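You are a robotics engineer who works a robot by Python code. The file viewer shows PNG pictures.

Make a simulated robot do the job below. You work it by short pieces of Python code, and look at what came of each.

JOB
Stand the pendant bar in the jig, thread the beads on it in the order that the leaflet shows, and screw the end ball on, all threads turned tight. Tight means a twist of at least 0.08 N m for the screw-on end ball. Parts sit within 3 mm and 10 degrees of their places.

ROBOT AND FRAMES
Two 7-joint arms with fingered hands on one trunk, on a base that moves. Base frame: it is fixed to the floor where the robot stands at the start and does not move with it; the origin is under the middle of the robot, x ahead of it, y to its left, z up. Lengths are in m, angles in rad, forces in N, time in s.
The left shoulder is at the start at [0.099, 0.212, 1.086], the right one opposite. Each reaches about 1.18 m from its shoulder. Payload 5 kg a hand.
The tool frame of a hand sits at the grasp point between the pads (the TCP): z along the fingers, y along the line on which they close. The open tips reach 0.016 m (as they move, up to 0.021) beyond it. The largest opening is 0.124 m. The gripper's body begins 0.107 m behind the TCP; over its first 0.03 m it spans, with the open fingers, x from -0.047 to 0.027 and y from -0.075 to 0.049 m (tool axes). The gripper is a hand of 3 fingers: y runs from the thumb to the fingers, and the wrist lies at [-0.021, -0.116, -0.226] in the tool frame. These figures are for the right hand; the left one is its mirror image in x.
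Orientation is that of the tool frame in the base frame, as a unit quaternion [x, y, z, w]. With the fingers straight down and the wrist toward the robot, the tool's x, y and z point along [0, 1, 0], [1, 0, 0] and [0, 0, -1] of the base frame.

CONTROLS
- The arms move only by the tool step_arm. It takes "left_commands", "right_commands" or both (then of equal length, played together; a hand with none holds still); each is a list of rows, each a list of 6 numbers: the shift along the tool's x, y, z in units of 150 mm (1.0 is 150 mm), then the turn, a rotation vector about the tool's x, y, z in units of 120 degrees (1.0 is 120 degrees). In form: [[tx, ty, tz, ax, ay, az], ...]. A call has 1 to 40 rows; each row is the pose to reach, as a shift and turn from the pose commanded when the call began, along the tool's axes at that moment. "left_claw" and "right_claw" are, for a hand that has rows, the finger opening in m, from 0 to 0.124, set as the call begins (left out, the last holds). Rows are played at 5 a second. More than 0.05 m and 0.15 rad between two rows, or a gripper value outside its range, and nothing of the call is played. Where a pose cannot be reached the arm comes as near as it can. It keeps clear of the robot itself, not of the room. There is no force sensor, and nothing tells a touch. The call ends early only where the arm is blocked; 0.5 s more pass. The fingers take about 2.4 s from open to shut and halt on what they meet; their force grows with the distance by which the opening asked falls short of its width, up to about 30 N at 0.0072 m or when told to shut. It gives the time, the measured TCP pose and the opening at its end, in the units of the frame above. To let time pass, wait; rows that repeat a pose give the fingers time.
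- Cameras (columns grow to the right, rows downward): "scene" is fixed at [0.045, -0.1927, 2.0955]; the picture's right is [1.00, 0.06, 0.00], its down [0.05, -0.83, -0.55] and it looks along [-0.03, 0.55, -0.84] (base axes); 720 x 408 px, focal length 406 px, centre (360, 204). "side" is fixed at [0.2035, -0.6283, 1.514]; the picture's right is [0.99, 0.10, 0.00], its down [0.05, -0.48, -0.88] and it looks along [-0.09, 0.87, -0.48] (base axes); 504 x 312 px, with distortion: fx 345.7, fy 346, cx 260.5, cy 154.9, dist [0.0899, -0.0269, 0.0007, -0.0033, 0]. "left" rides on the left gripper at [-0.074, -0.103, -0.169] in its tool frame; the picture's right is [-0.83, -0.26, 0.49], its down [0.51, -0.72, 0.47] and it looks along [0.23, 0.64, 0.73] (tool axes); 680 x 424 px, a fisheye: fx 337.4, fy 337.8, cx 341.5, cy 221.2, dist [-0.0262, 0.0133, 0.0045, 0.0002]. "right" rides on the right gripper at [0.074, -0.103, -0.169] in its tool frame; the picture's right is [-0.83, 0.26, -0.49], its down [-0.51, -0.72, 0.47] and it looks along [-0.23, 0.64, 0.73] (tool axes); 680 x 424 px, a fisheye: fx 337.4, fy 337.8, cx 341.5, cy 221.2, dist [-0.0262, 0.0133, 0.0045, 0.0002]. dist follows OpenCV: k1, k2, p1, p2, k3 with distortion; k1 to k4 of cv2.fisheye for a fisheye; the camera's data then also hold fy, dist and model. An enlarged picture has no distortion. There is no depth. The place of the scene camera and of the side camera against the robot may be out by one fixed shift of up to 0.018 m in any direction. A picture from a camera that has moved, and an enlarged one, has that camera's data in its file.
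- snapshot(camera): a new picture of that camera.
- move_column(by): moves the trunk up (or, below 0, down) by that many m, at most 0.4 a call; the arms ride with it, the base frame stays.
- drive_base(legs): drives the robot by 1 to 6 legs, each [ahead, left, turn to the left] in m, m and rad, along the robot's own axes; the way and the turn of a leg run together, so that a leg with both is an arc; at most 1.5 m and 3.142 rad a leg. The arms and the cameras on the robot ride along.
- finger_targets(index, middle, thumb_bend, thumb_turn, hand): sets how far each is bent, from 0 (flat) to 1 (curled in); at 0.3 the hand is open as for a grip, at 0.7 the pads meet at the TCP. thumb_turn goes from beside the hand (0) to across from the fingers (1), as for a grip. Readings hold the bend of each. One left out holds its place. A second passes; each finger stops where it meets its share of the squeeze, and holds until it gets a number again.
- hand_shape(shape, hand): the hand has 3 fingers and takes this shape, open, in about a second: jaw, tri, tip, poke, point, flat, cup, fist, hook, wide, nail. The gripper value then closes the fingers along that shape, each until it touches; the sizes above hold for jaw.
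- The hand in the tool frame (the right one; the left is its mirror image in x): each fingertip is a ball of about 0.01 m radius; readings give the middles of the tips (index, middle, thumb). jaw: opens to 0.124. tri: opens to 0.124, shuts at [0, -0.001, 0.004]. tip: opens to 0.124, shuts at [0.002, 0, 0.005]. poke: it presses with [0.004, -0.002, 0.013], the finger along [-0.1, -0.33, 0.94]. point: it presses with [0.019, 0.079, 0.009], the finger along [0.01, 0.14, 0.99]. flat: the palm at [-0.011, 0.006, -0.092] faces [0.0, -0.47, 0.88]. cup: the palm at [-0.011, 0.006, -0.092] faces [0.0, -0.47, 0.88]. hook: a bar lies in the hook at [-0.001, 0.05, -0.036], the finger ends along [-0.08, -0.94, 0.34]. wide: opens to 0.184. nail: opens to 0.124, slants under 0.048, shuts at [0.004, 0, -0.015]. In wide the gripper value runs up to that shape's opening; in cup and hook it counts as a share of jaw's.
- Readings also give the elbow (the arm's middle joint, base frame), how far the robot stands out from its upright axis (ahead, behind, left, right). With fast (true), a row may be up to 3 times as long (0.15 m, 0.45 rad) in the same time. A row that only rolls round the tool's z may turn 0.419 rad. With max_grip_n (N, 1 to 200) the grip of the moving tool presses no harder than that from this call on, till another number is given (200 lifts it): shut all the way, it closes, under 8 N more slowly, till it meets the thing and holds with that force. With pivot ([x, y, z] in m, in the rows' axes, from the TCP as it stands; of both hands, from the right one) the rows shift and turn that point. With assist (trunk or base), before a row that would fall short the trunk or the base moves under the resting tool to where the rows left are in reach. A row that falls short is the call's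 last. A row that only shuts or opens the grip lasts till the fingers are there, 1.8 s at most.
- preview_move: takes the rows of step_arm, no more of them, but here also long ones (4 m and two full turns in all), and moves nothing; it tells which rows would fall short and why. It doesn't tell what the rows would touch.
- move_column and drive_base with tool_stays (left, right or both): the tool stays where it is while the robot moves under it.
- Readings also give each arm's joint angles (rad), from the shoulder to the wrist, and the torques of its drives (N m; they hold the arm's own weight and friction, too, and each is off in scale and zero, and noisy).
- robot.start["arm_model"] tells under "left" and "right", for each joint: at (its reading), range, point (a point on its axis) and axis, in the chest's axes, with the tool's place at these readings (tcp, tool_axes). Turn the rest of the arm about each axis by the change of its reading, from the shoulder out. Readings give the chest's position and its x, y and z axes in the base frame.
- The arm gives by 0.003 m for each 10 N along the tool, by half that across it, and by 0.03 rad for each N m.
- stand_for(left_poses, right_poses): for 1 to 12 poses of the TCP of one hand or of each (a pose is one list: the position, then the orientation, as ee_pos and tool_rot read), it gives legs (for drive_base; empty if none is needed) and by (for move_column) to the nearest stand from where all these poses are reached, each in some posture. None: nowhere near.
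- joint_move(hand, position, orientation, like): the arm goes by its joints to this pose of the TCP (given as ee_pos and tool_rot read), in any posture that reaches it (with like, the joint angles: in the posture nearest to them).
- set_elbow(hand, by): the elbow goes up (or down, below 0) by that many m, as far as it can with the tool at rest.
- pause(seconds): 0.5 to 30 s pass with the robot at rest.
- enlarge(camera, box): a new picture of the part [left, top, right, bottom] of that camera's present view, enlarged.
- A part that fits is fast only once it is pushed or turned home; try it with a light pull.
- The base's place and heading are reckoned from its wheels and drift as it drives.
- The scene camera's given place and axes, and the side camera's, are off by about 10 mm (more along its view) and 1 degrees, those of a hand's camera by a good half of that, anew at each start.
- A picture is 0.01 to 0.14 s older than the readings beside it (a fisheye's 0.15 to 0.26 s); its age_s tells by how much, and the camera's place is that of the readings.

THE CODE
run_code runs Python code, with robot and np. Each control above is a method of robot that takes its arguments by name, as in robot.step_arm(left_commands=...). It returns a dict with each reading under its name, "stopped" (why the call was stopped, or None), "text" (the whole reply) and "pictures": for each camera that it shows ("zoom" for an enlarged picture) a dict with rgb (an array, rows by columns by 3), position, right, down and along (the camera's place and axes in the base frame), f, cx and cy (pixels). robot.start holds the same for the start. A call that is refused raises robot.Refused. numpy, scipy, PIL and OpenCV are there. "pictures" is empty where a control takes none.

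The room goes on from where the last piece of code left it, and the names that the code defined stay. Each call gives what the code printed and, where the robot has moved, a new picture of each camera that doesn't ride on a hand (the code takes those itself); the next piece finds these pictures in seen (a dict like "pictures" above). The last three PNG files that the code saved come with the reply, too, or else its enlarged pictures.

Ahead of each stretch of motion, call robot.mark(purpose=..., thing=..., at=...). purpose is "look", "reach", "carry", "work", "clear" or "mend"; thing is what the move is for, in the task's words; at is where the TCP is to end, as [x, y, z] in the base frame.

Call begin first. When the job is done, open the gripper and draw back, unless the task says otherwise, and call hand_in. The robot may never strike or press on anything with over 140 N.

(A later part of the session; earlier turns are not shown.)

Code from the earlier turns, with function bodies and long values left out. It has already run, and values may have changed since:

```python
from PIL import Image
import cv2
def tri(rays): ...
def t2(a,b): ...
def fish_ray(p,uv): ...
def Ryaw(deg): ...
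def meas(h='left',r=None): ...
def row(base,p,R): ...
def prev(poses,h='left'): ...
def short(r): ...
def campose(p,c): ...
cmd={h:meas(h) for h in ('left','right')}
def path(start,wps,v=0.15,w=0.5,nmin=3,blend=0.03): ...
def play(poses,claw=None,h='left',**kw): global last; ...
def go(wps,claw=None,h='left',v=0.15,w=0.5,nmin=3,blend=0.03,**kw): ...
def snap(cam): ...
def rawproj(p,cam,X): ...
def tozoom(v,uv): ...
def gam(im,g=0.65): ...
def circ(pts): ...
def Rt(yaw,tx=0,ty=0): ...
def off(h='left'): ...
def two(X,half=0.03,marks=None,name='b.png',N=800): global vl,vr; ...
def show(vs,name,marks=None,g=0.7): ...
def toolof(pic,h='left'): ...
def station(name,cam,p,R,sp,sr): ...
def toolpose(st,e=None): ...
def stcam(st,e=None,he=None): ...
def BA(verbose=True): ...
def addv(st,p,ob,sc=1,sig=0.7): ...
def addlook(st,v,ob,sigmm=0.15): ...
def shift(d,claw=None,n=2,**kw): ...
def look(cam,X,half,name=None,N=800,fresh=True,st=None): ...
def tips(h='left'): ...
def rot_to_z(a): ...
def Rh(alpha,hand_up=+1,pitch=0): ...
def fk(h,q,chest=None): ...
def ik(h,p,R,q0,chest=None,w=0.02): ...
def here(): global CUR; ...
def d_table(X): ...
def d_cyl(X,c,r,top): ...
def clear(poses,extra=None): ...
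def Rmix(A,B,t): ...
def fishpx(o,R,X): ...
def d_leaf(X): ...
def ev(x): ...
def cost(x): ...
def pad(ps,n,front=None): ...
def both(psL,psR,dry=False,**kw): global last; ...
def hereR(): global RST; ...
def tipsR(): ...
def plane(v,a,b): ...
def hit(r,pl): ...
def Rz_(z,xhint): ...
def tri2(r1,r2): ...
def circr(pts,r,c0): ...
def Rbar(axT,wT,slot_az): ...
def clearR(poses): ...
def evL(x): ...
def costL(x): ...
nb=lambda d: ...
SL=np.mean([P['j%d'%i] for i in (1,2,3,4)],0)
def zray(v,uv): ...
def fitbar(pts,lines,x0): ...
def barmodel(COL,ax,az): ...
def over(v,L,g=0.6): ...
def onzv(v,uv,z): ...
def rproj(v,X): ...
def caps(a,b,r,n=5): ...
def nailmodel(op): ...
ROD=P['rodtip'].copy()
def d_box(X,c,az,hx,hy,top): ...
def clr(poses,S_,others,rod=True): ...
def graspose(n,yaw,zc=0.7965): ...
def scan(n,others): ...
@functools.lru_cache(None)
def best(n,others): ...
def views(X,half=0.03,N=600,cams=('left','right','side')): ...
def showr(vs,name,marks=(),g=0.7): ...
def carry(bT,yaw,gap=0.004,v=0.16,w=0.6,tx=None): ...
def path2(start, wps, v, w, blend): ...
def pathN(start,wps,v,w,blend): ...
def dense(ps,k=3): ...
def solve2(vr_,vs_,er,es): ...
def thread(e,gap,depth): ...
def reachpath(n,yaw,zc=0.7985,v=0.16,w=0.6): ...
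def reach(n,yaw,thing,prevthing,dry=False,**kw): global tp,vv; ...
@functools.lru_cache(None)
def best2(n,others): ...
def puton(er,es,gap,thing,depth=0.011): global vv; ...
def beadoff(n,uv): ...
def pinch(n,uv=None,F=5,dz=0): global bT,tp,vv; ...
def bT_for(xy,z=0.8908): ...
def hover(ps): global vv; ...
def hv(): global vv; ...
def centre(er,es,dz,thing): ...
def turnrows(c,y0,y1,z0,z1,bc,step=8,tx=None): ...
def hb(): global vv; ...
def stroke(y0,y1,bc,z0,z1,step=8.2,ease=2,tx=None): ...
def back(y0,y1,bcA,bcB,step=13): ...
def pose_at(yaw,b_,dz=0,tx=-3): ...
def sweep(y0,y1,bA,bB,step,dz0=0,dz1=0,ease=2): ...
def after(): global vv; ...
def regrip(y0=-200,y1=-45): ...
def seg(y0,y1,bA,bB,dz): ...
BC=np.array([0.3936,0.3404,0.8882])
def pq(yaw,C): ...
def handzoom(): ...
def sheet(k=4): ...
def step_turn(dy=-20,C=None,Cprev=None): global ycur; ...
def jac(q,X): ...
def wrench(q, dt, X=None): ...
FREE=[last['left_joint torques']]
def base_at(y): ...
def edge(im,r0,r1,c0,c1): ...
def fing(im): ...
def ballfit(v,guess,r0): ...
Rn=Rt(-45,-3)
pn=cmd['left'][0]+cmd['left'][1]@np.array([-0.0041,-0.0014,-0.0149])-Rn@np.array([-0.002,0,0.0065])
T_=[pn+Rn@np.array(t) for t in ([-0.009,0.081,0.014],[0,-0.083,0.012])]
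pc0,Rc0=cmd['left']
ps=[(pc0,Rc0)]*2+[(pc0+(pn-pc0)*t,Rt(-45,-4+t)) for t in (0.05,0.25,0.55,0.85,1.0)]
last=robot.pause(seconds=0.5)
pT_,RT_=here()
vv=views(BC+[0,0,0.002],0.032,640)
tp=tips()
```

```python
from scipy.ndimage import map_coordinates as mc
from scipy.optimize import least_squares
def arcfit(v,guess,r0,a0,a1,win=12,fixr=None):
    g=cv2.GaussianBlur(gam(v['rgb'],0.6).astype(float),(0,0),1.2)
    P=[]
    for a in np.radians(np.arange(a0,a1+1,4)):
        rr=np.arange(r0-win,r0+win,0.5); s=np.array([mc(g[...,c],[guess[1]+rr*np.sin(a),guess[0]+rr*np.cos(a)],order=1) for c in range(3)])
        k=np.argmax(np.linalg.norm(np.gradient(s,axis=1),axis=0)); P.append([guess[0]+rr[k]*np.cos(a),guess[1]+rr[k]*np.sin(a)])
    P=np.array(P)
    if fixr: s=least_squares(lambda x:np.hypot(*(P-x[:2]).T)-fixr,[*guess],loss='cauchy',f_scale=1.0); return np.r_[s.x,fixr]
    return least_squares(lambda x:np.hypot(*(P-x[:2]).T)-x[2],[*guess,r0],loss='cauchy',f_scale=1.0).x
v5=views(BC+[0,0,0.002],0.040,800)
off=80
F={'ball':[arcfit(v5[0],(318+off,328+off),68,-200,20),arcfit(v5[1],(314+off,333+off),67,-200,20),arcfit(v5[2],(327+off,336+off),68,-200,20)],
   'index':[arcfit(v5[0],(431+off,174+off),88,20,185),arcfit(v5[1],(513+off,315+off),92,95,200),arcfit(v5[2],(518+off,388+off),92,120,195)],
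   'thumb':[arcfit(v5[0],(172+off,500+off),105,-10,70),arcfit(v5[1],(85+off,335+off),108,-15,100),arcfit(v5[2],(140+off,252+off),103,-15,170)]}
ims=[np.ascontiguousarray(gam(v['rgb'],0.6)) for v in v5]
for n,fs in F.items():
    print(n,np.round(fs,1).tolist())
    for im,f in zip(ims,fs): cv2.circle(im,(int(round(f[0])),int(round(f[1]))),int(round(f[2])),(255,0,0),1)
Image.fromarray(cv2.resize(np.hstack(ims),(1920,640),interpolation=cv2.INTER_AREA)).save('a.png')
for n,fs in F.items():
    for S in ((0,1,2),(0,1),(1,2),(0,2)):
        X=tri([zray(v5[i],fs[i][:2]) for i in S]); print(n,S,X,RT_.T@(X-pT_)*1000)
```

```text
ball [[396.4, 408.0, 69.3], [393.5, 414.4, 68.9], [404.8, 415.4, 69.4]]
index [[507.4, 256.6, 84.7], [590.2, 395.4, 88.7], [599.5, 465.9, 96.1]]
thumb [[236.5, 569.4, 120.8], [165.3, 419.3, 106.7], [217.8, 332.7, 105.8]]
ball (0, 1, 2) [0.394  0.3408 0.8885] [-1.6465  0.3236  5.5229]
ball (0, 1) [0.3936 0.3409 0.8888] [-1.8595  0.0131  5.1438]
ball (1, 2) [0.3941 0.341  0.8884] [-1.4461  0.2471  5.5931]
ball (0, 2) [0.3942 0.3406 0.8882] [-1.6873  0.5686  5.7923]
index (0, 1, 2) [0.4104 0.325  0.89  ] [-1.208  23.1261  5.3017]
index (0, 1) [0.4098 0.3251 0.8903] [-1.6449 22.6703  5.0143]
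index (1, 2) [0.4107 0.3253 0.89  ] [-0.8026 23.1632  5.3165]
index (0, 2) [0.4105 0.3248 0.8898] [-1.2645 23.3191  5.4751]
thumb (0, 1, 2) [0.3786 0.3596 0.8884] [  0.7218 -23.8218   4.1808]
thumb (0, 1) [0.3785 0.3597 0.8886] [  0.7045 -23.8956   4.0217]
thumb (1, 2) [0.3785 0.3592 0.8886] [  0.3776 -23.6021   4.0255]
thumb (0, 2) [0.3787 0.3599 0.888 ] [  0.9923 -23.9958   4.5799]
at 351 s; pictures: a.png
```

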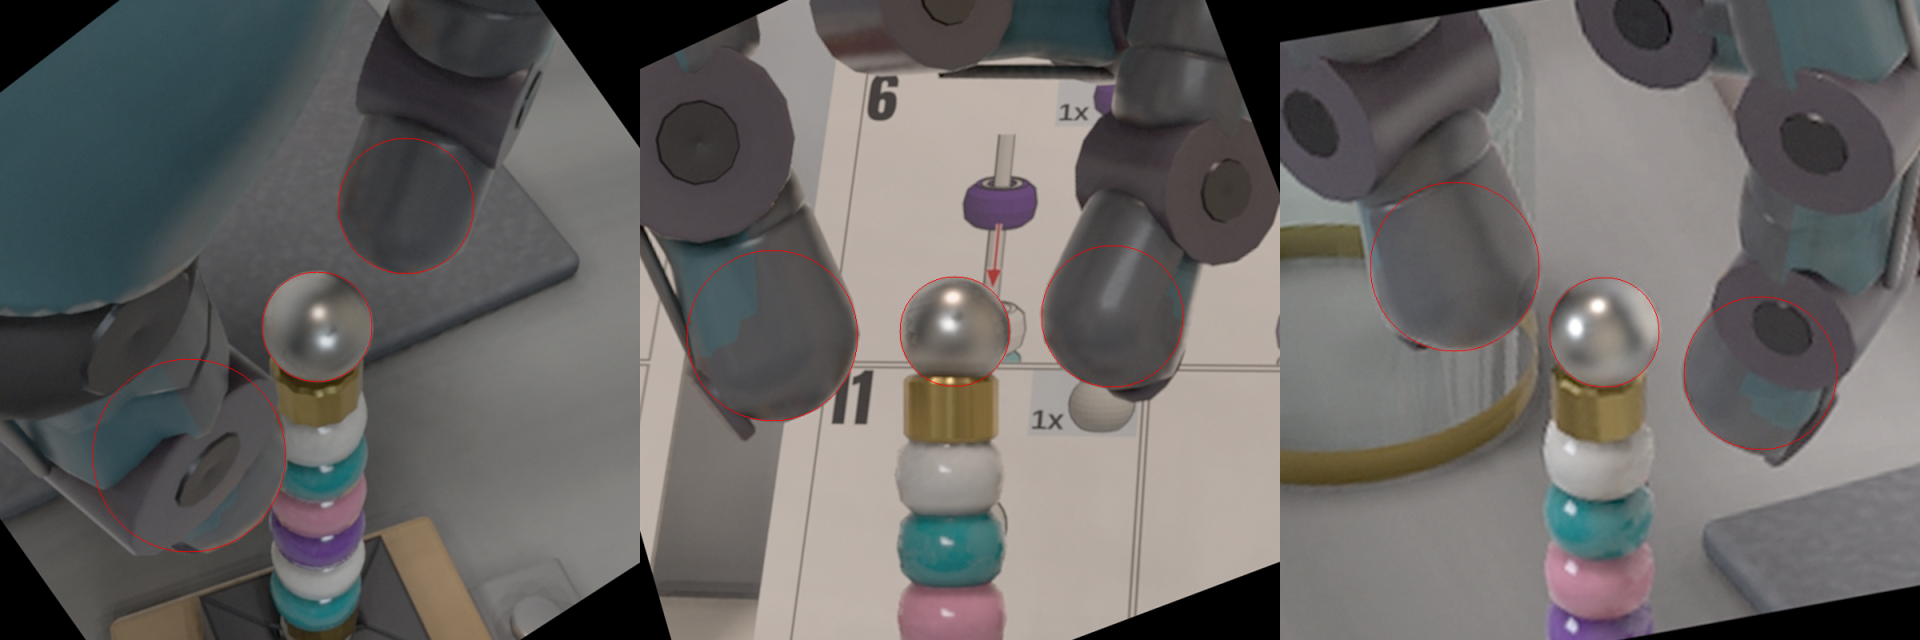

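```python
FREE.append(last['left_joint torques'])
pc0,Rc0=cmd['left']
p1=pc0+Rc0@np.array([-0.0009,0.0003,0])+[0,0,-0.0004]
robot.mark(purpose='work',thing='end ball',at=[float(x) for x in p1])
play([(p1,Rc0)]*2); FREE.append(last['left_joint torques'])
play([(p1,Rc0)]*2,claw=0.0,max_grip_n=7); print(last['left_joint torques'],last['left_bend'])
pT_,RT_=here()
vv=views(BC+[0,0,0.002],0.032,640); tp=tips(); showr(vv,'a.png',[tp[0],tp[2]])
```

```text
t 351.6 stopped None pos [0.395  0.3416 0.8926] err mm [-1.1739 -0.6763 -0.7728] rot err mrad [-5.1807 -2.1394 -1.4114] gap 0.0267 tips [[-0.0025, 0.0227, 0.0043], [0.0127, -0.0051, -0.0572], [0.0001, -0.0238, 0.003]]
t 353.3 stopped None pos [0.3949 0.3416 0.893 ] err mm [-1.2739 -0.6763 -0.3728] rot err mrad [-5.1807 -2.1394 -1.4114] gap 0.0073 tips [[-0.0024, 0.0127, 0.0058], [0.0128, -0.0051, -0.0654], [-0.0003, -0.0152, 0.0038]]
[16.26, -7.06, 16.29, 0.61, 0.55, -0.73, 0.58] [0.66, 0.97, 0.67, 1.0]
L101 tool at [0.3941 0.3417 0.8936] read-cmd [-2.1104 -0.5656  0.2245]
at 353 s; pictures: scene, side, a.png
```

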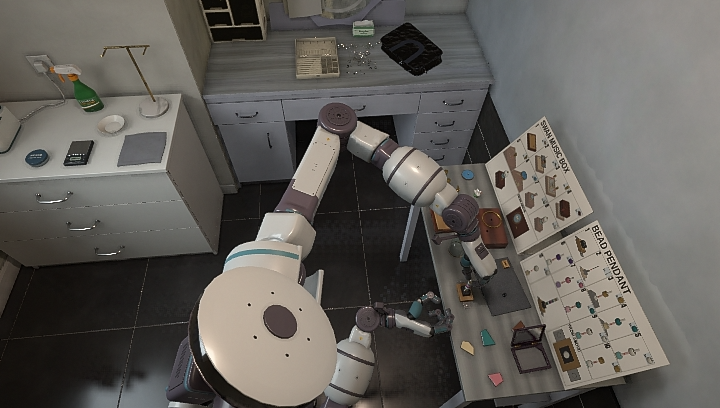

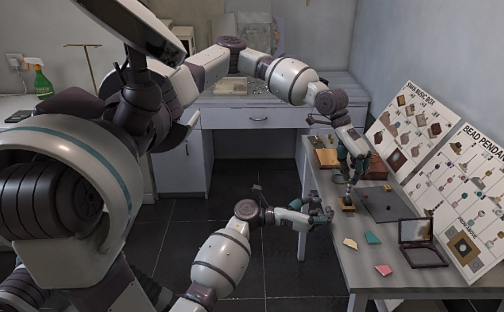

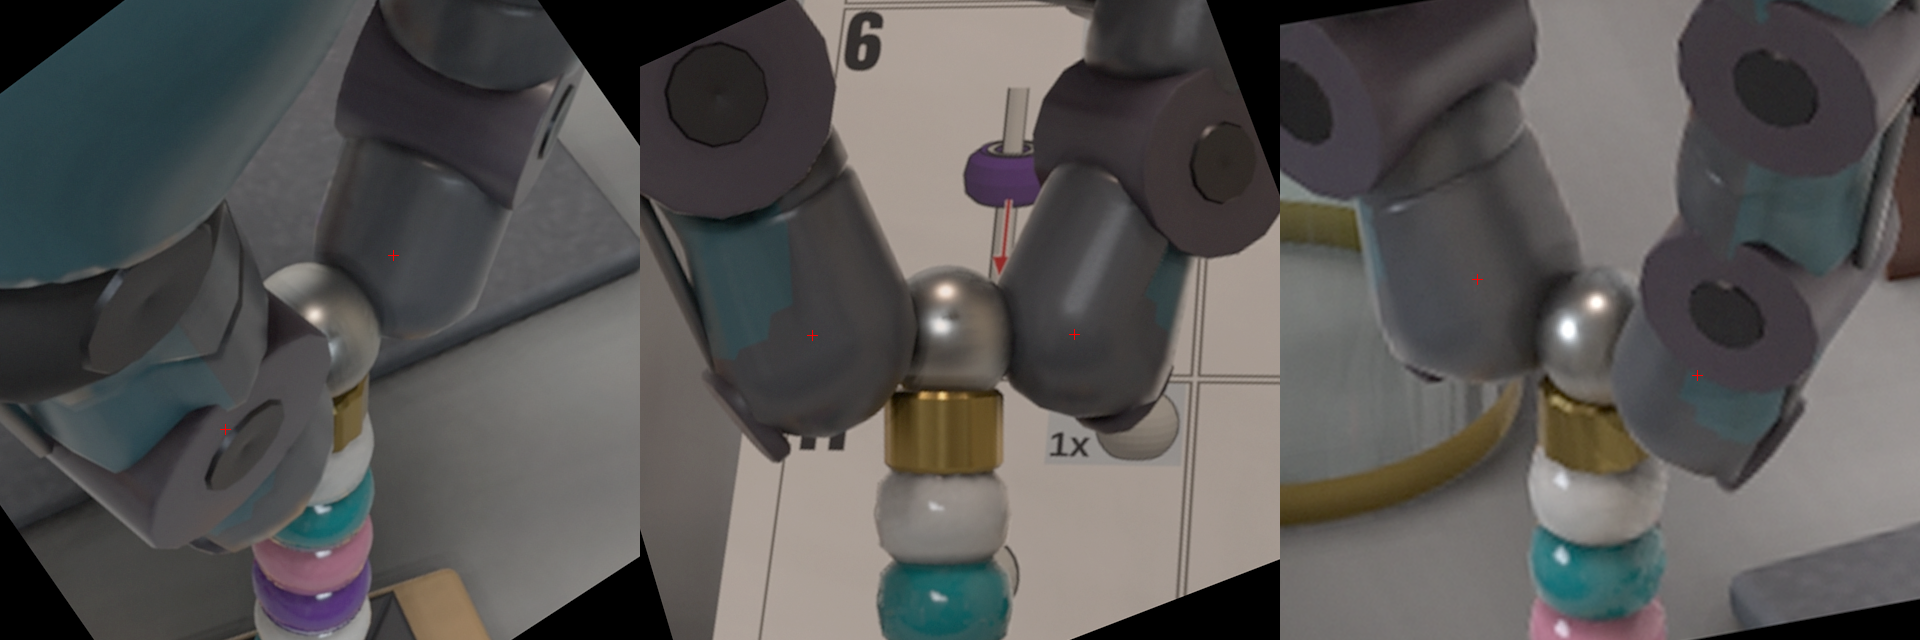

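```python
G7=last['left_joint torques']
p_=snap('left'); o,R=stcam(CUR); X_=np.array([0.3937,0.3410,0.8885]); q_=(X_-o)@R; r_=np.hypot(q_[0],q_[1]); th=np.arctan2(r_,q_[2]); uv=np.array([p_['f']*th*q_[0]/r_+p_['cx'],p_['f']*th*q_[1]/r_+p_['cy']])
BX=[int(uv[0]-45),int(uv[1]-40),int(uv[0]+45),int(uv[1]+50)]
H7=handzoom()
play([cmd['left']]*2,claw=0.0,max_grip_n=13); print(last['left_joint torques'],last['left_bend'])
pT_,RT_=here()
vv=views(BC+[0,0,0.0],0.024,640); tp=tips(); showr(vv,'a.png',[tp[0],tp[2]])
Image.fromarray(np.hstack([gam(H7,0.55),gam(handzoom(),0.55)])).save('b.png')
```

```text
t 354.2 stopped None pos [0.3951 0.3414 0.893 ] err mm [-1.0739 -0.8763 -0.3728] rot err mrad [-5.1807 -2.1394 -1.4114] gap 0.0059 tips [[-0.0044, 0.0122, 0.0064], [0.0129, -0.0031, -0.0714], [-0.0002, -0.0148, 0.0026]]
[14.78, -7.43, 15.03, 0.36, 0.36, -0.54, 0.58] [0.66, 1.0, 0.67, 1.0]
L102 tool at [0.3942 0.3417 0.8936] read-cmd [-1.9117 -0.7484  0.2193]
at 354 s; pictures: scene, side, a.png, b.png
```

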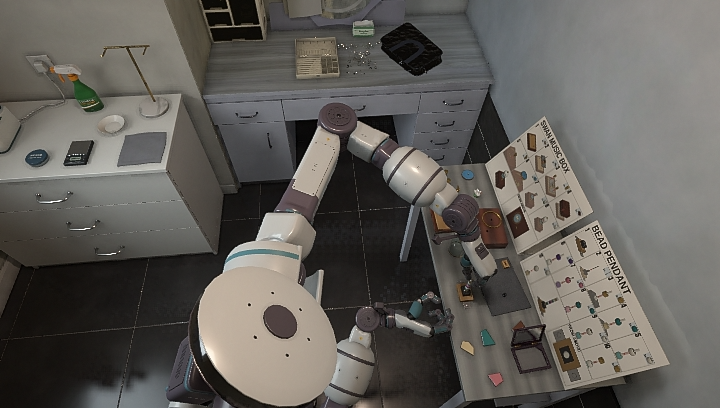

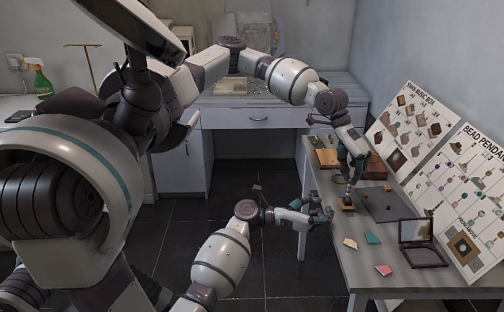

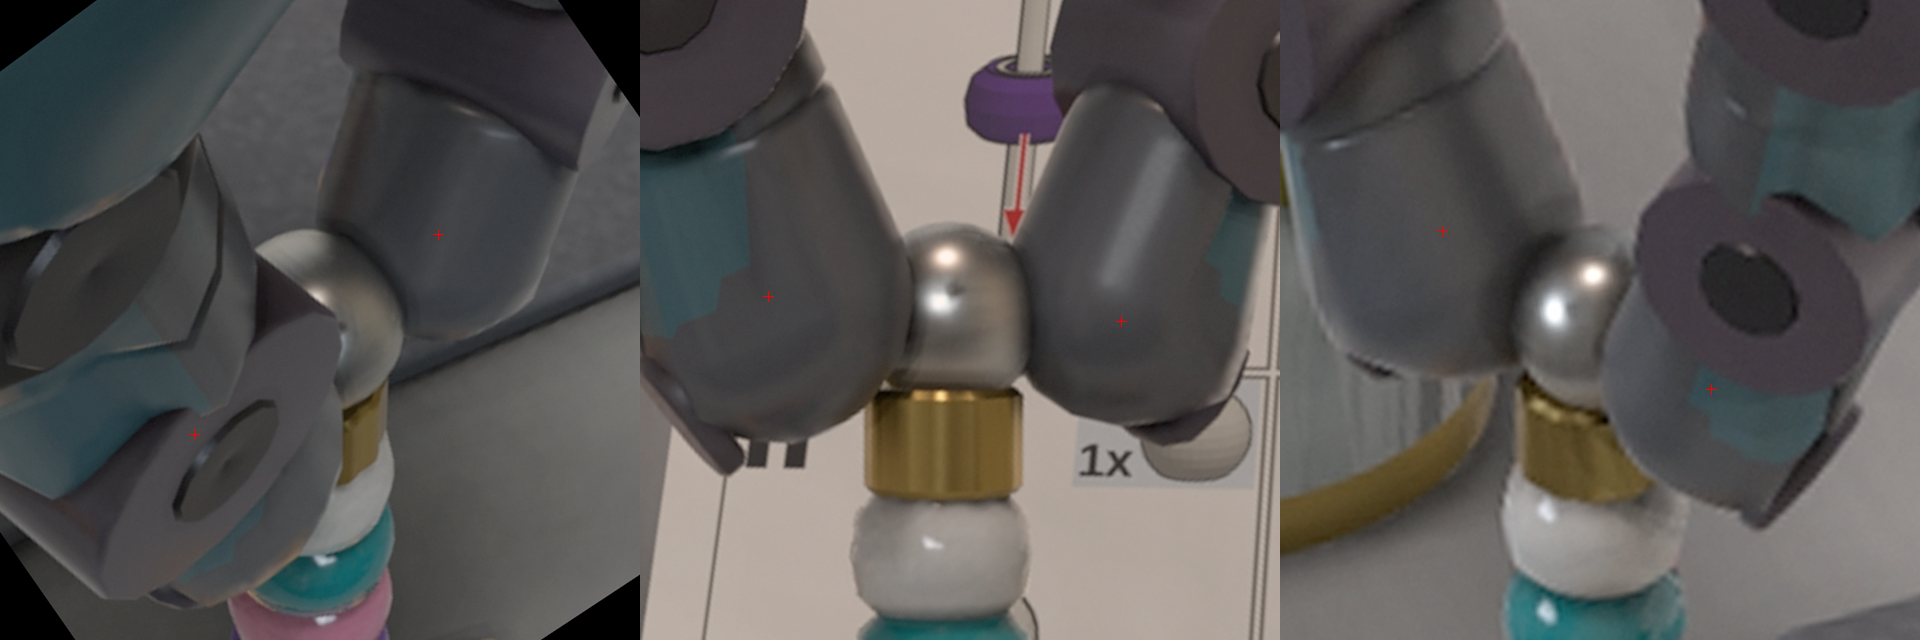

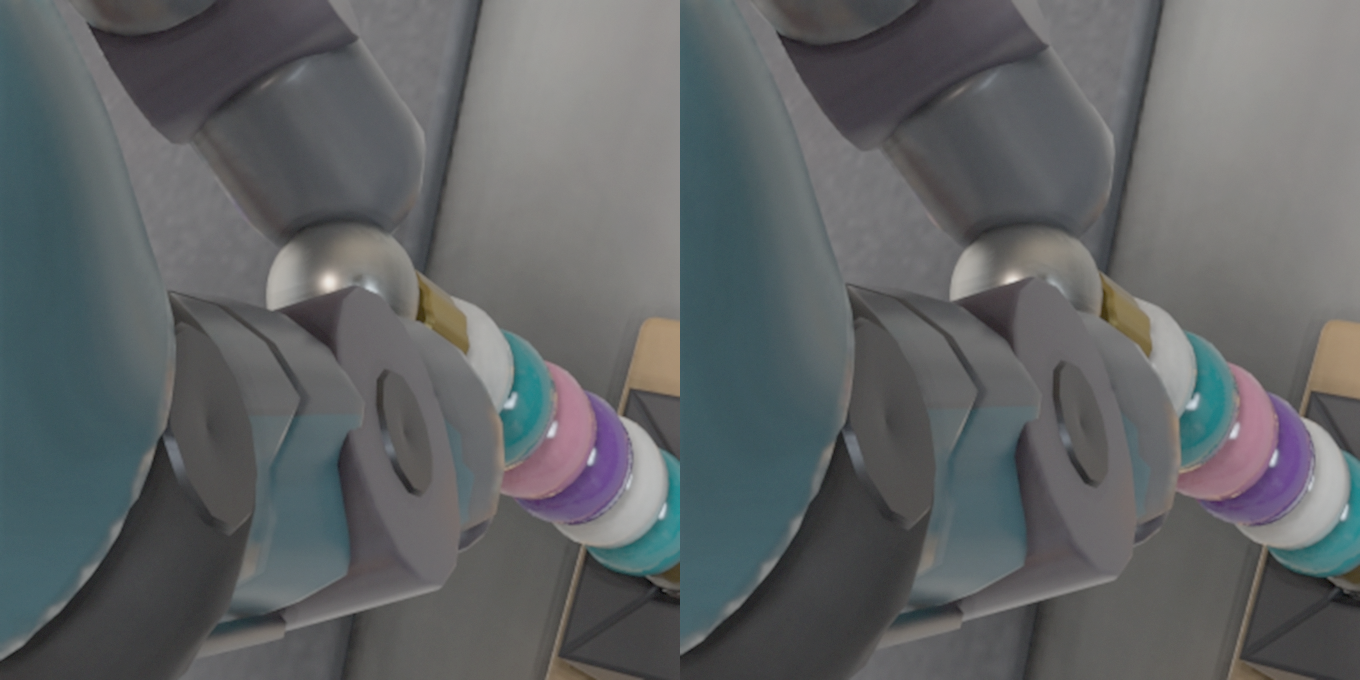

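```python
G13=last['left_joint torques']; H13=handzoom()
play([cmd['left']]*2,claw=0.0,max_grip_n=19); print(last['left_joint torques'],last['left_bend'])
pT_,RT_=here()
vv=views(BC+[0,0,0.0],0.024,640); tp=tips(); showr(vv,'a.png',[tp[0],tp[2]])
H19=handzoom()
Image.fromarray(np.hstack([gam(H13,0.55),gam(H19,0.55)])).save('b.png')
```

```text
t 354.7 stopped None pos [0.3949 0.3414 0.8929] err mm [-1.2739 -0.8763 -0.4728] rot err mrad [-5.1807 -2.1394 -1.4114] gap 0.0063 tips [[-0.0023, 0.0117, 0.0047], [0.0129, -0.0031, -0.0714], [-0.0002, -0.0148, 0.0026]]
[15.05, -7.04, 14.56, -0.06, 0.46, -0.42, 0.52] [0.67, 1.0, 0.67, 1.0]
L103 tool at [0.3941 0.3416 0.8936] read-cmd [-2.0819 -0.7993  0.1532]
at 355 s; pictures: scene, side, a.png, b.png
```

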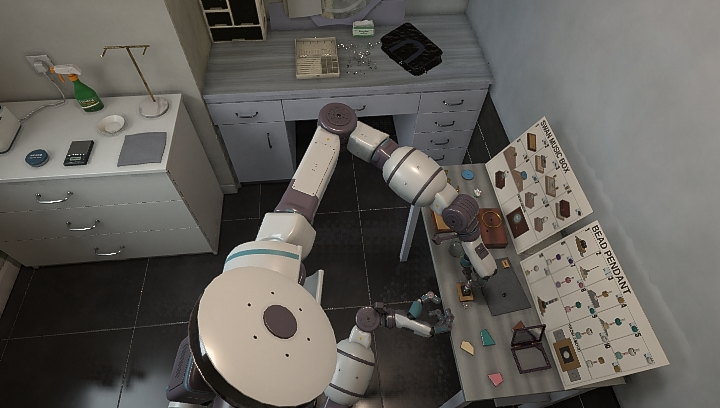

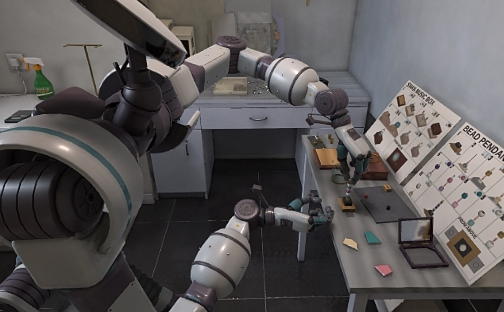

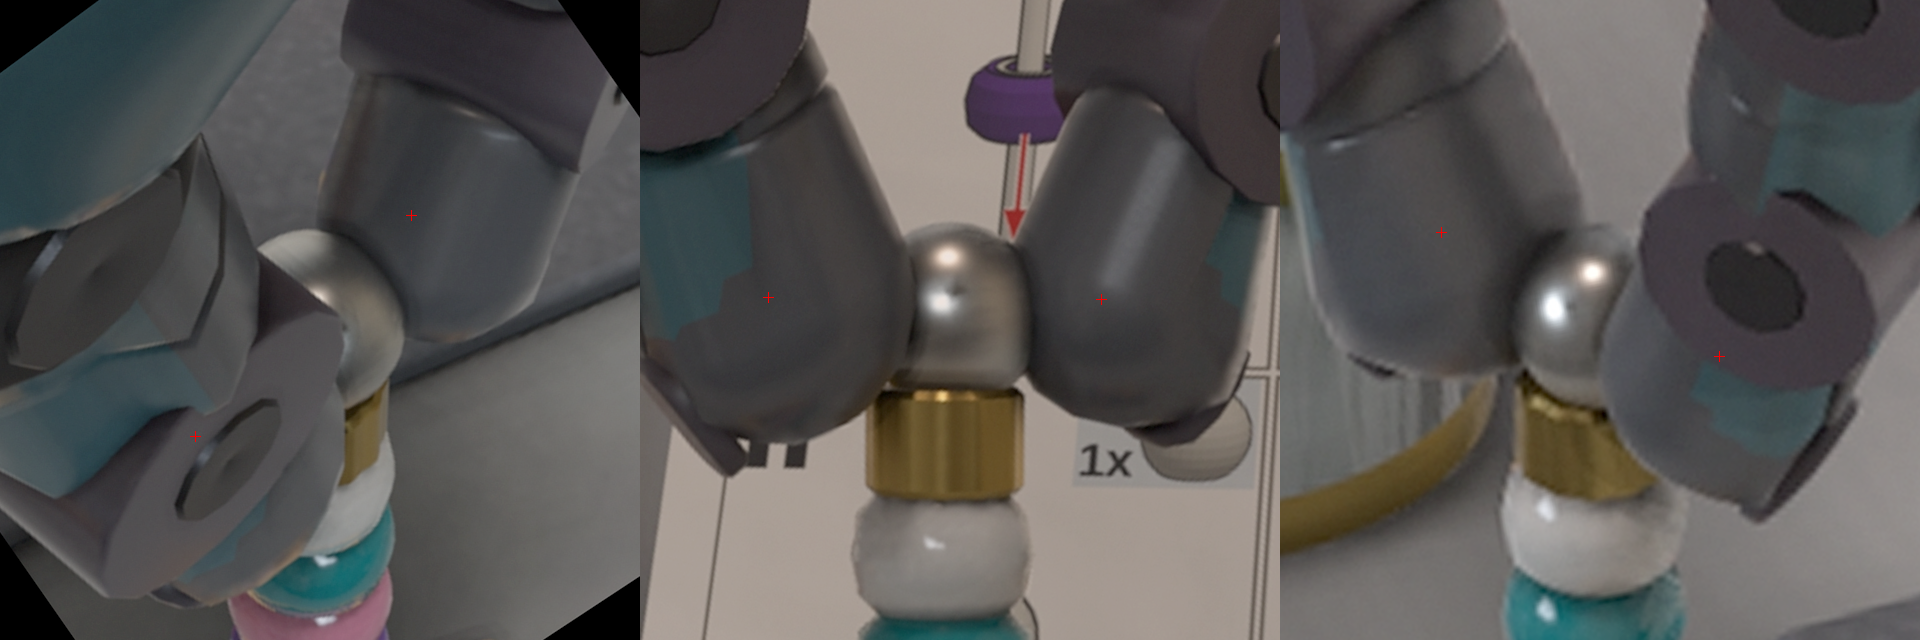

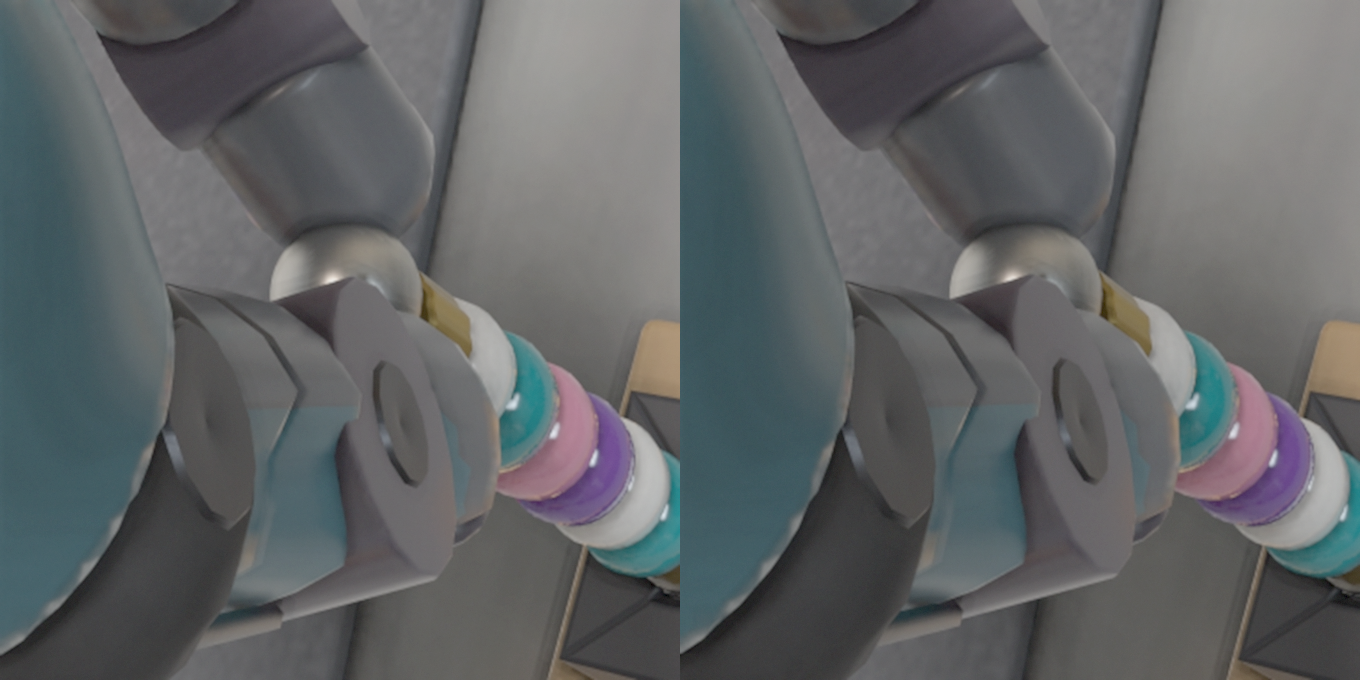

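```python
X_=tri([zray(vv[0],(311,320)),zray(vv[1],(312,312)),zray(vv[2],(324,316))]); b_meas=RT_.T@(X_-pT_); print('ball',X_,b_meas*1000)
TX=-3
pc0,Rc0=cmd['left']; bq=np.array([b_meas[0],b_meas[1],b_meas[2]]); C1=pc0+Rc0@bq; ycur=-45
def gmag(im):
    g=cv2.GaussianBlur(np.log(cv2.cvtColor(im,cv2.COLOR_RGB2GRAY).astype(np.float32)+6),(0,0),1.6)
    return np.sqrt(np.hypot(cv2.Sobel(g,cv2.CV_32F,1,0),cv2.Sobel(g,cv2.CV_32F,0,1)))
REG={'index':(150,30,400,170),'thumb':(300,350,440,560),'spacer':(425,265,480,325)}
def track(im,ref):
    a,b=gmag(im),gmag(ref); o={}
    for n,(x0,y0,x1,y1) in REG.items():
        m=30; r=cv2.matchTemplate(a[y0-m:y1+m,x0-m:x1+m],b[y0:y1,x0:x1],cv2.TM_CCOEFF_NORMED); j,i=np.unravel_index(r.argmax(),r.shape)
        sub=lambda l,c,h:0.5*(l-h)/(l-2*c+h)
        dx=sub(r[j,i-1],r[j,i],r[j,i+1]) if 0<i<2*m else 0; dy=sub(r[j-1,i],r[j,i],r[j+1,i]) if 0<j<2*m else 0
        o[n]=(round(float(i-m+dx),1),round(float(j-m+dy),1))
    return o
print(track(H7,H19),track(H13,H19))
HZ=[H19]; TB=views(SL+[0,0,0.002],0.012,400,('side',)); RV=views(BC+[0,0,-0.004],0.018,400,('right',))
LOG=[(-45,last['left_joint torques'],last['left_fingertips'])]; QL=[(-45,last['left_joint angles'],last['left_joint torques'])]
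def tstep(dy):
    step_turn(dy); QL.append((ycur,last['left_joint angles'],last['left_joint torques'])); print('   shift px',track(HZ[-1],H19))
robot.mark(purpose='work',thing='end ball',at=[float(x) for x in pq(-55,C1)[0]])
tstep(-10); sheet(2)
```

```text
ball [0.3938 0.341  0.8884] [-0.6497 -0.0766  5.1649]
{'index': (-10.7, -8.8), 'thumb': (3.8, 11.2), 'spacer': (-2.3, 0.1)} {'index': (-0.3, 0.0), 'thumb': (0.4, 2.0), 'spacer': (0.7, 1.0)}
t 356.0 stopped None pos [0.3938 0.3413 0.8962] err mm [-2.4726 -0.9113  2.8272] rot err mrad [-5.7358 -2.056   0.9508] gap 0.0043 tips [[-0.0037, 0.0049, 0.0038], [0.013, -0.0031, -0.0686], [-0.0002, -0.0059, 0.0021]]
   (-55, [14.32, -6.03, 12.76, -1.6, -0.69, -0.5, 0.36])
   shift px {'index': (26.7, 30.0), 'thumb': (22.8, 12.4), 'spacer': (21.8, 19.7)}
at 356 s; pictures: scene, side, a.png
```

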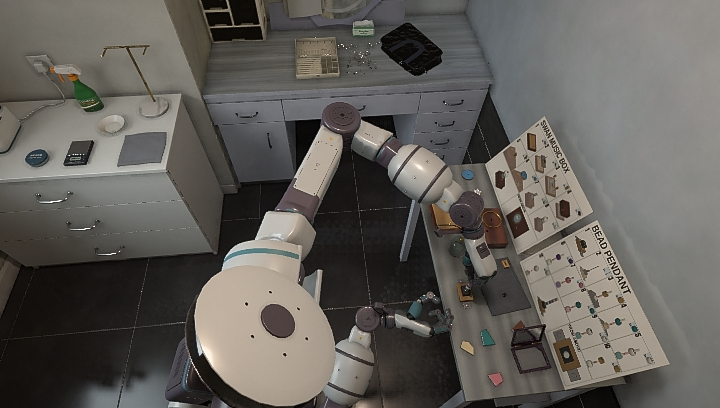

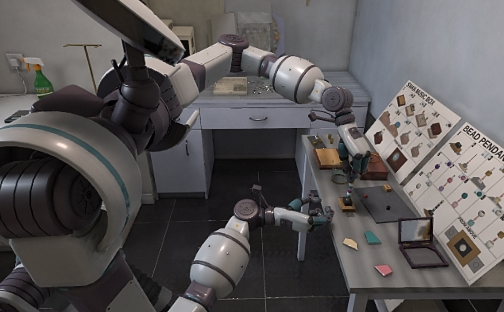

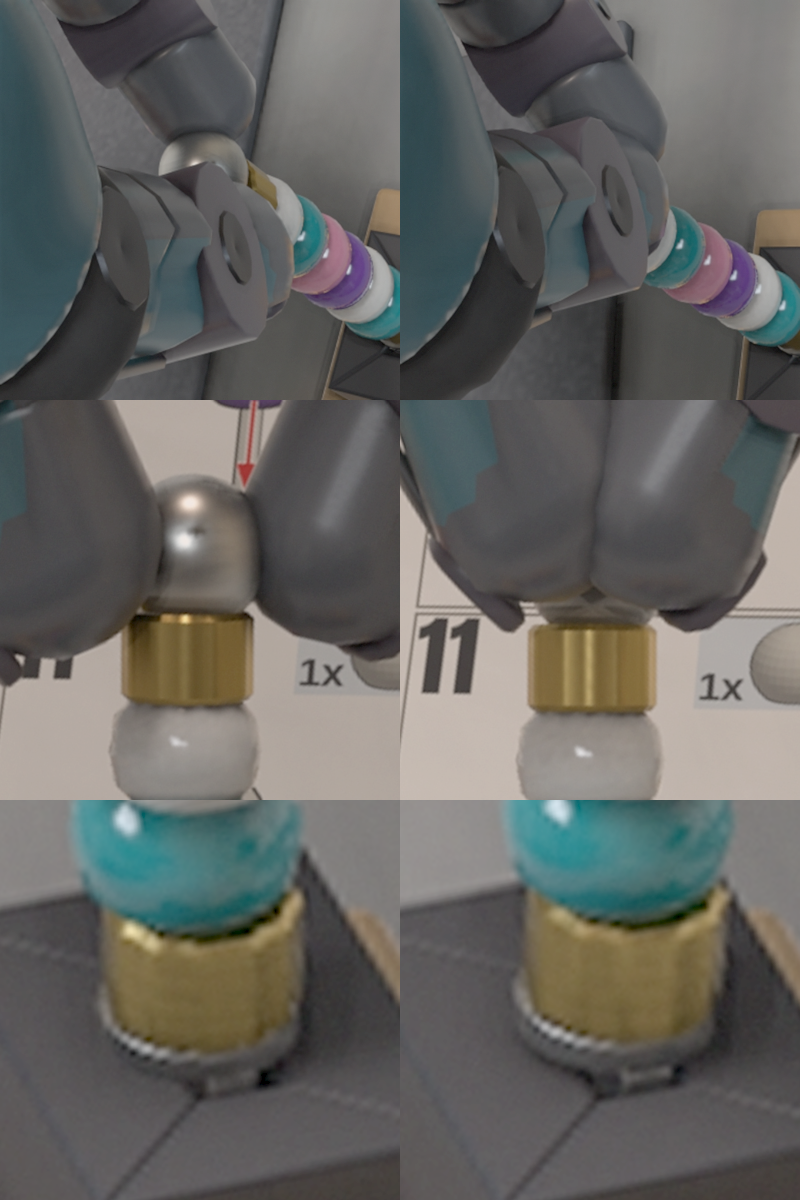

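```python
pT_,RT_=here()
q=np.array(last['left_joint angles']); print(wrench(q,np.array(last['left_joint torques'])-np.mean(FREE,0)))
vv=views(BC+[0.003,0.002,0.0],0.028,640); tp=tips(); showr(vv,'a.png',[tp[0],tp[2],X_])
vs2=views(BC+[0.003,0.002,-0.03],0.06,700,('side','scene')); showr(vs2,'b.png',[X_])
```

```text
L104 tool at [0.3938 0.3417 0.8951] read-cmd [-2.9263 -0.5092  3.0908]
(array([ 2.764,  3.031, -6.5  ,  0.092]), array([0.29 , 0.416, 0.55 , 0.049]), array([-2.1,  0.3,  1.6, -2.2,  1.3,  0. , -0.5]))
at 356 s; pictures: a.png, b.png
```

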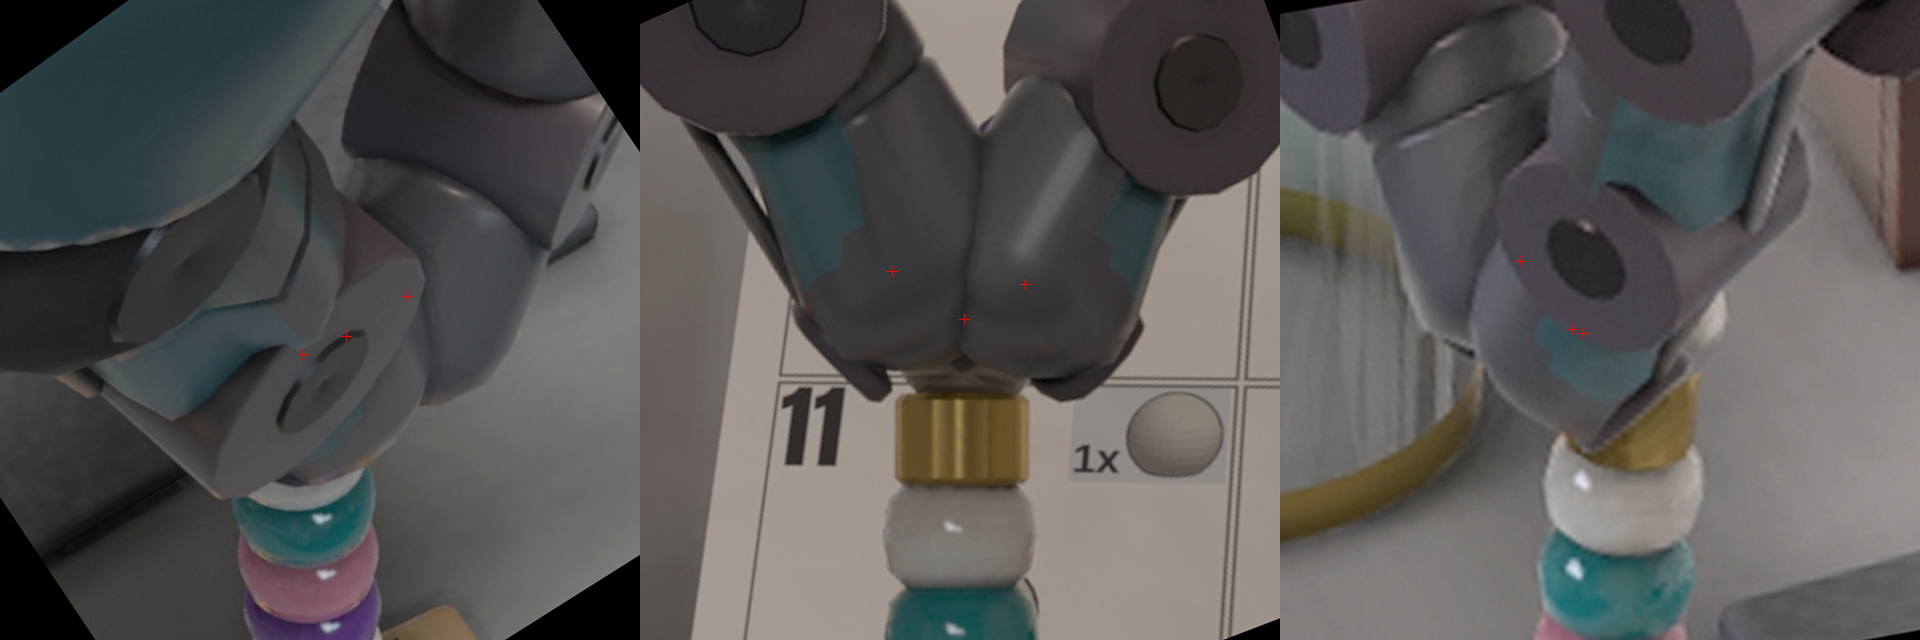

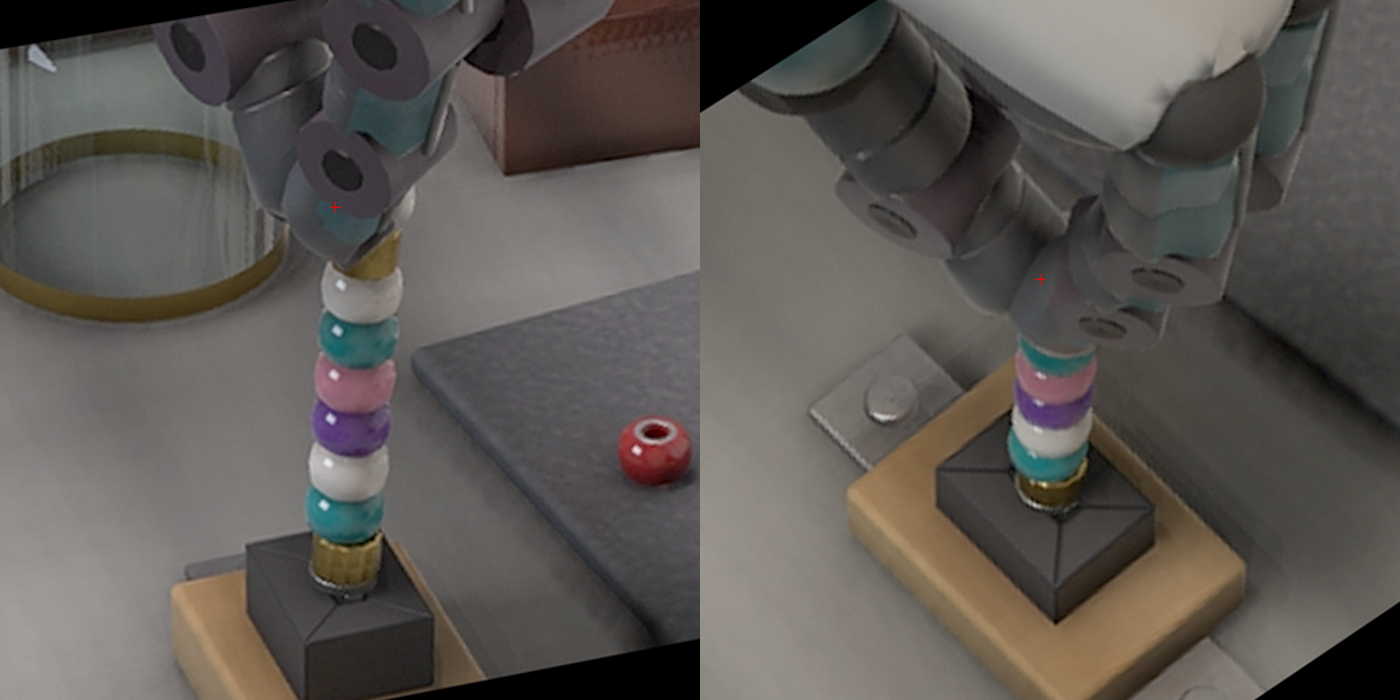

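```python
pc0,Rc0=cmd['left']
robot.mark(purpose='mend',thing='end ball',at=[float(x) for x in pc0])
play([(pc0,Rc0)]*3,claw=0.026); print(last['left_joint torques'],last['left_bend'])
pT_,RT_=here()
vv=views(BC+[0,0,0.002],0.032,640); tp=tips(); showr(vv,'a.png',[BC,tp[0],tp[2]])
showr(views(ROD+[0,0,-0.035],0.055,700,('right','side')),'b.png',[ROD])
```

```text
t 357.1 stopped None pos [0.3937 0.3416 0.8929] err mm [-2.5726 -0.6113 -0.4728] rot err mrad [-8.2573 -0.7     2.7913] gap 0.0277 tips [[-0.0018, 0.0231, 0.0053], [0.0126, -0.0035, -0.0574], [-0.0003, -0.0246, 0.0042]]
[17.42, -6.07, 16.52, 0.32, 0.95, -0.69, 0.53] [0.6, 0.93, 0.61, 1.0]
L105 tool at [0.394  0.3416 0.8935] read-cmd [-2.5396 -0.7614 -0.0498]
at 357 s; pictures: scene, side, a.png, b.png
```

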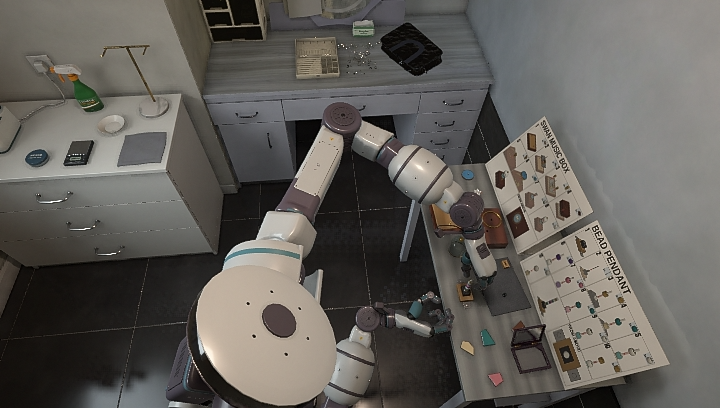

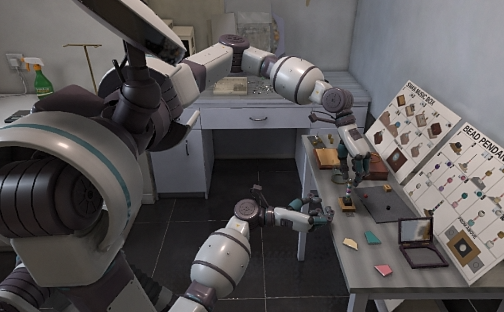

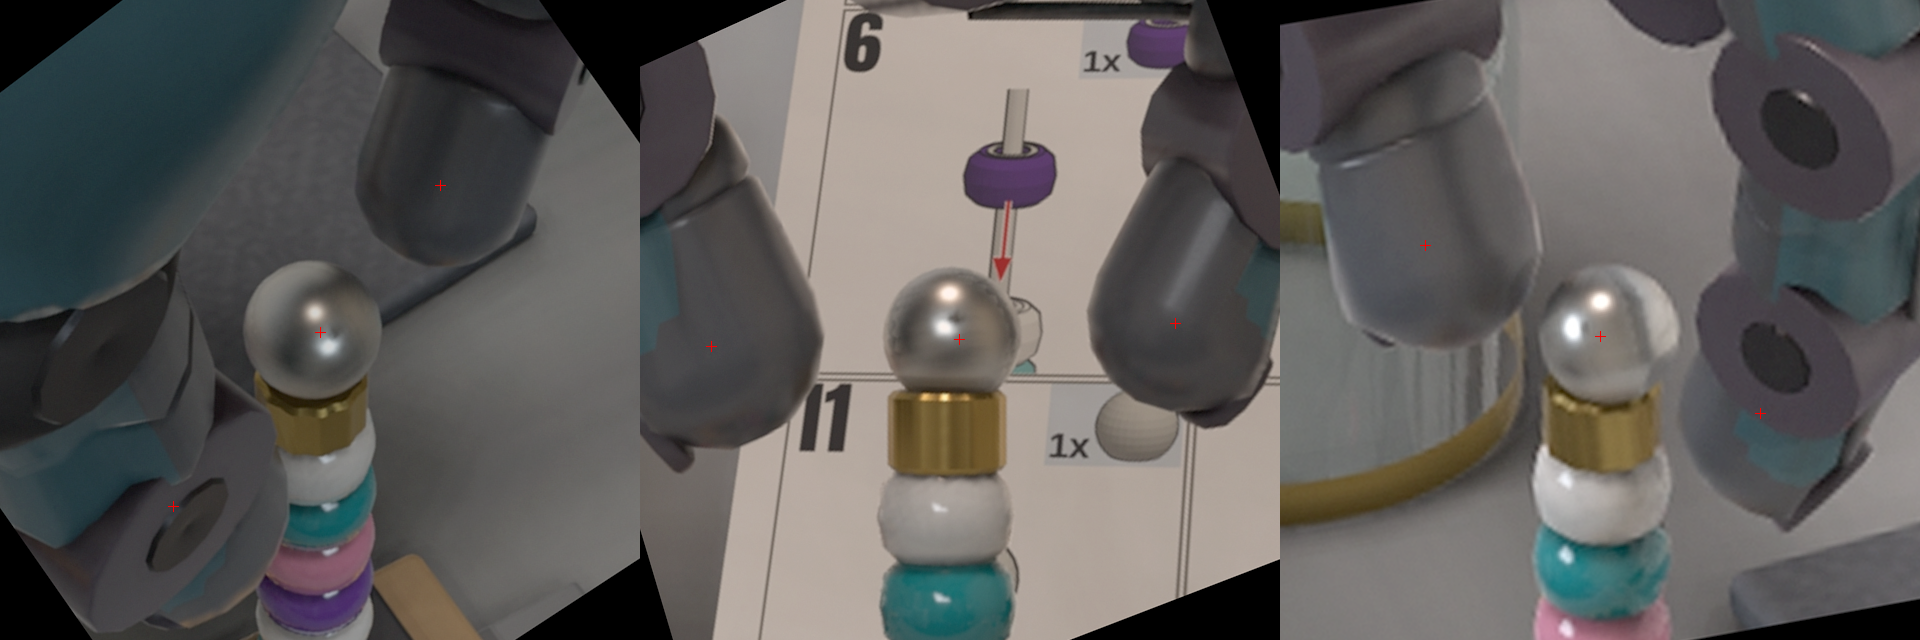

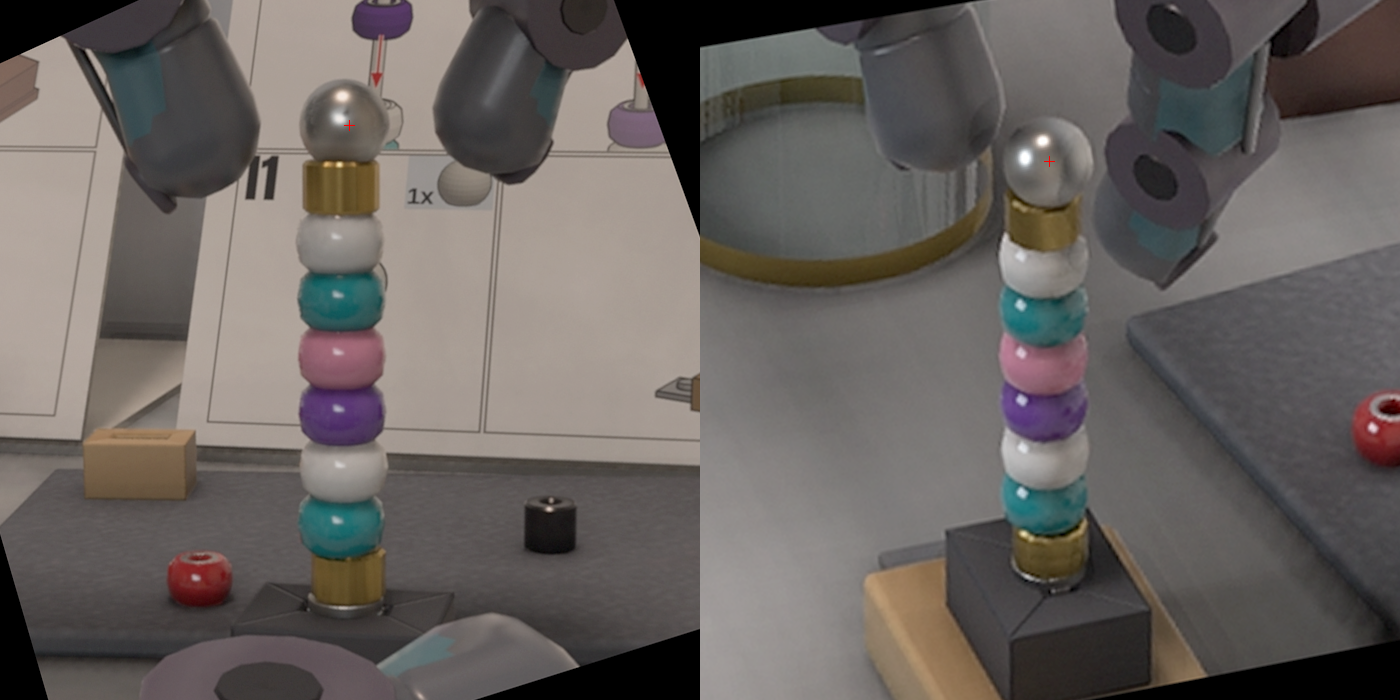

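```python
f0=ballfit(vv[0],(313,330),69); f1=ballfit(vv[1],(311,334),68); f2=ballfit(vv[2],(330,333),69)
XB=tri([zray(vv[0],f0[:2]),zray(vv[1],f1[:2]),zray(vv[2],f2[:2])]); print(XB)
C1=XB+(cmd['left'][0]-pT_); print(C1)
TX=0; bq=np.array([-0.0042,-0.0012,-0.0065]); ycur=-55
pE=pq(ycur,C1); print(pE[0])
print(prev([pq(y,C1) for y in (-55,-80,-110,-140,-170,-195)])['text'].split('\n')[0])
pc0,Rc0=cmd['left']
robot.mark(purpose='mend',thing='end ball',at=[float(x) for x in pE[0]])
last=robot.hand_shape(shape='nail',hand='left')
ps=[(pc0+(pE[0]-pc0)*t,Rt(-55,-3+3*t)) for t in (0.1,0.3,0.5,0.7,0.9,1,1,1)]
play(ps,claw=0.036)
play([pE]*2,claw=0.022); print(last['left_joint torques'])
pT_,RT_=here()
vv=views(XB,0.024,640); tp=tips(); showr(vv,'a.png',[tp[0],tp[2]])
```

```text
[0.3943 0.3412 0.8884]
[0.3966 0.3419 0.8883]
[0.4007 0.3433 0.8818]
every row is in reach
t 360.1 stopped None pos [0.3975 0.3424 0.8811] err mm [-3.1963 -0.8782 -0.6986] rot err mrad [-1.3063 -2.5095 -3.4248] gap 0.0426 tips [[-0.0031, 0.0319, -0.015], [0.0126, -0.0035, -0.0574], [-0.0021, -0.0307, -0.0158]]
t 361.7 stopped None pos [0.3975 0.3425 0.881 ] err mm [-3.1963 -0.7782 -0.7986] rot err mrad [-1.3063 -2.5095 -3.4248] gap 0.0214 tips [[-0.005, 0.021, -0.014], [0.0126, -0.0035, -0.0574], [-0.003, -0.0219, -0.0165]]
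[18.17, -6.21, 16.73, -0.39, 0.89, -0.54, 0.59]
L106 tool at [0.3983 0.3424 0.8821] read-cmd [-2.7199 -1.1612  0.3955]
at 362 s; pictures: scene, side, a.png
```

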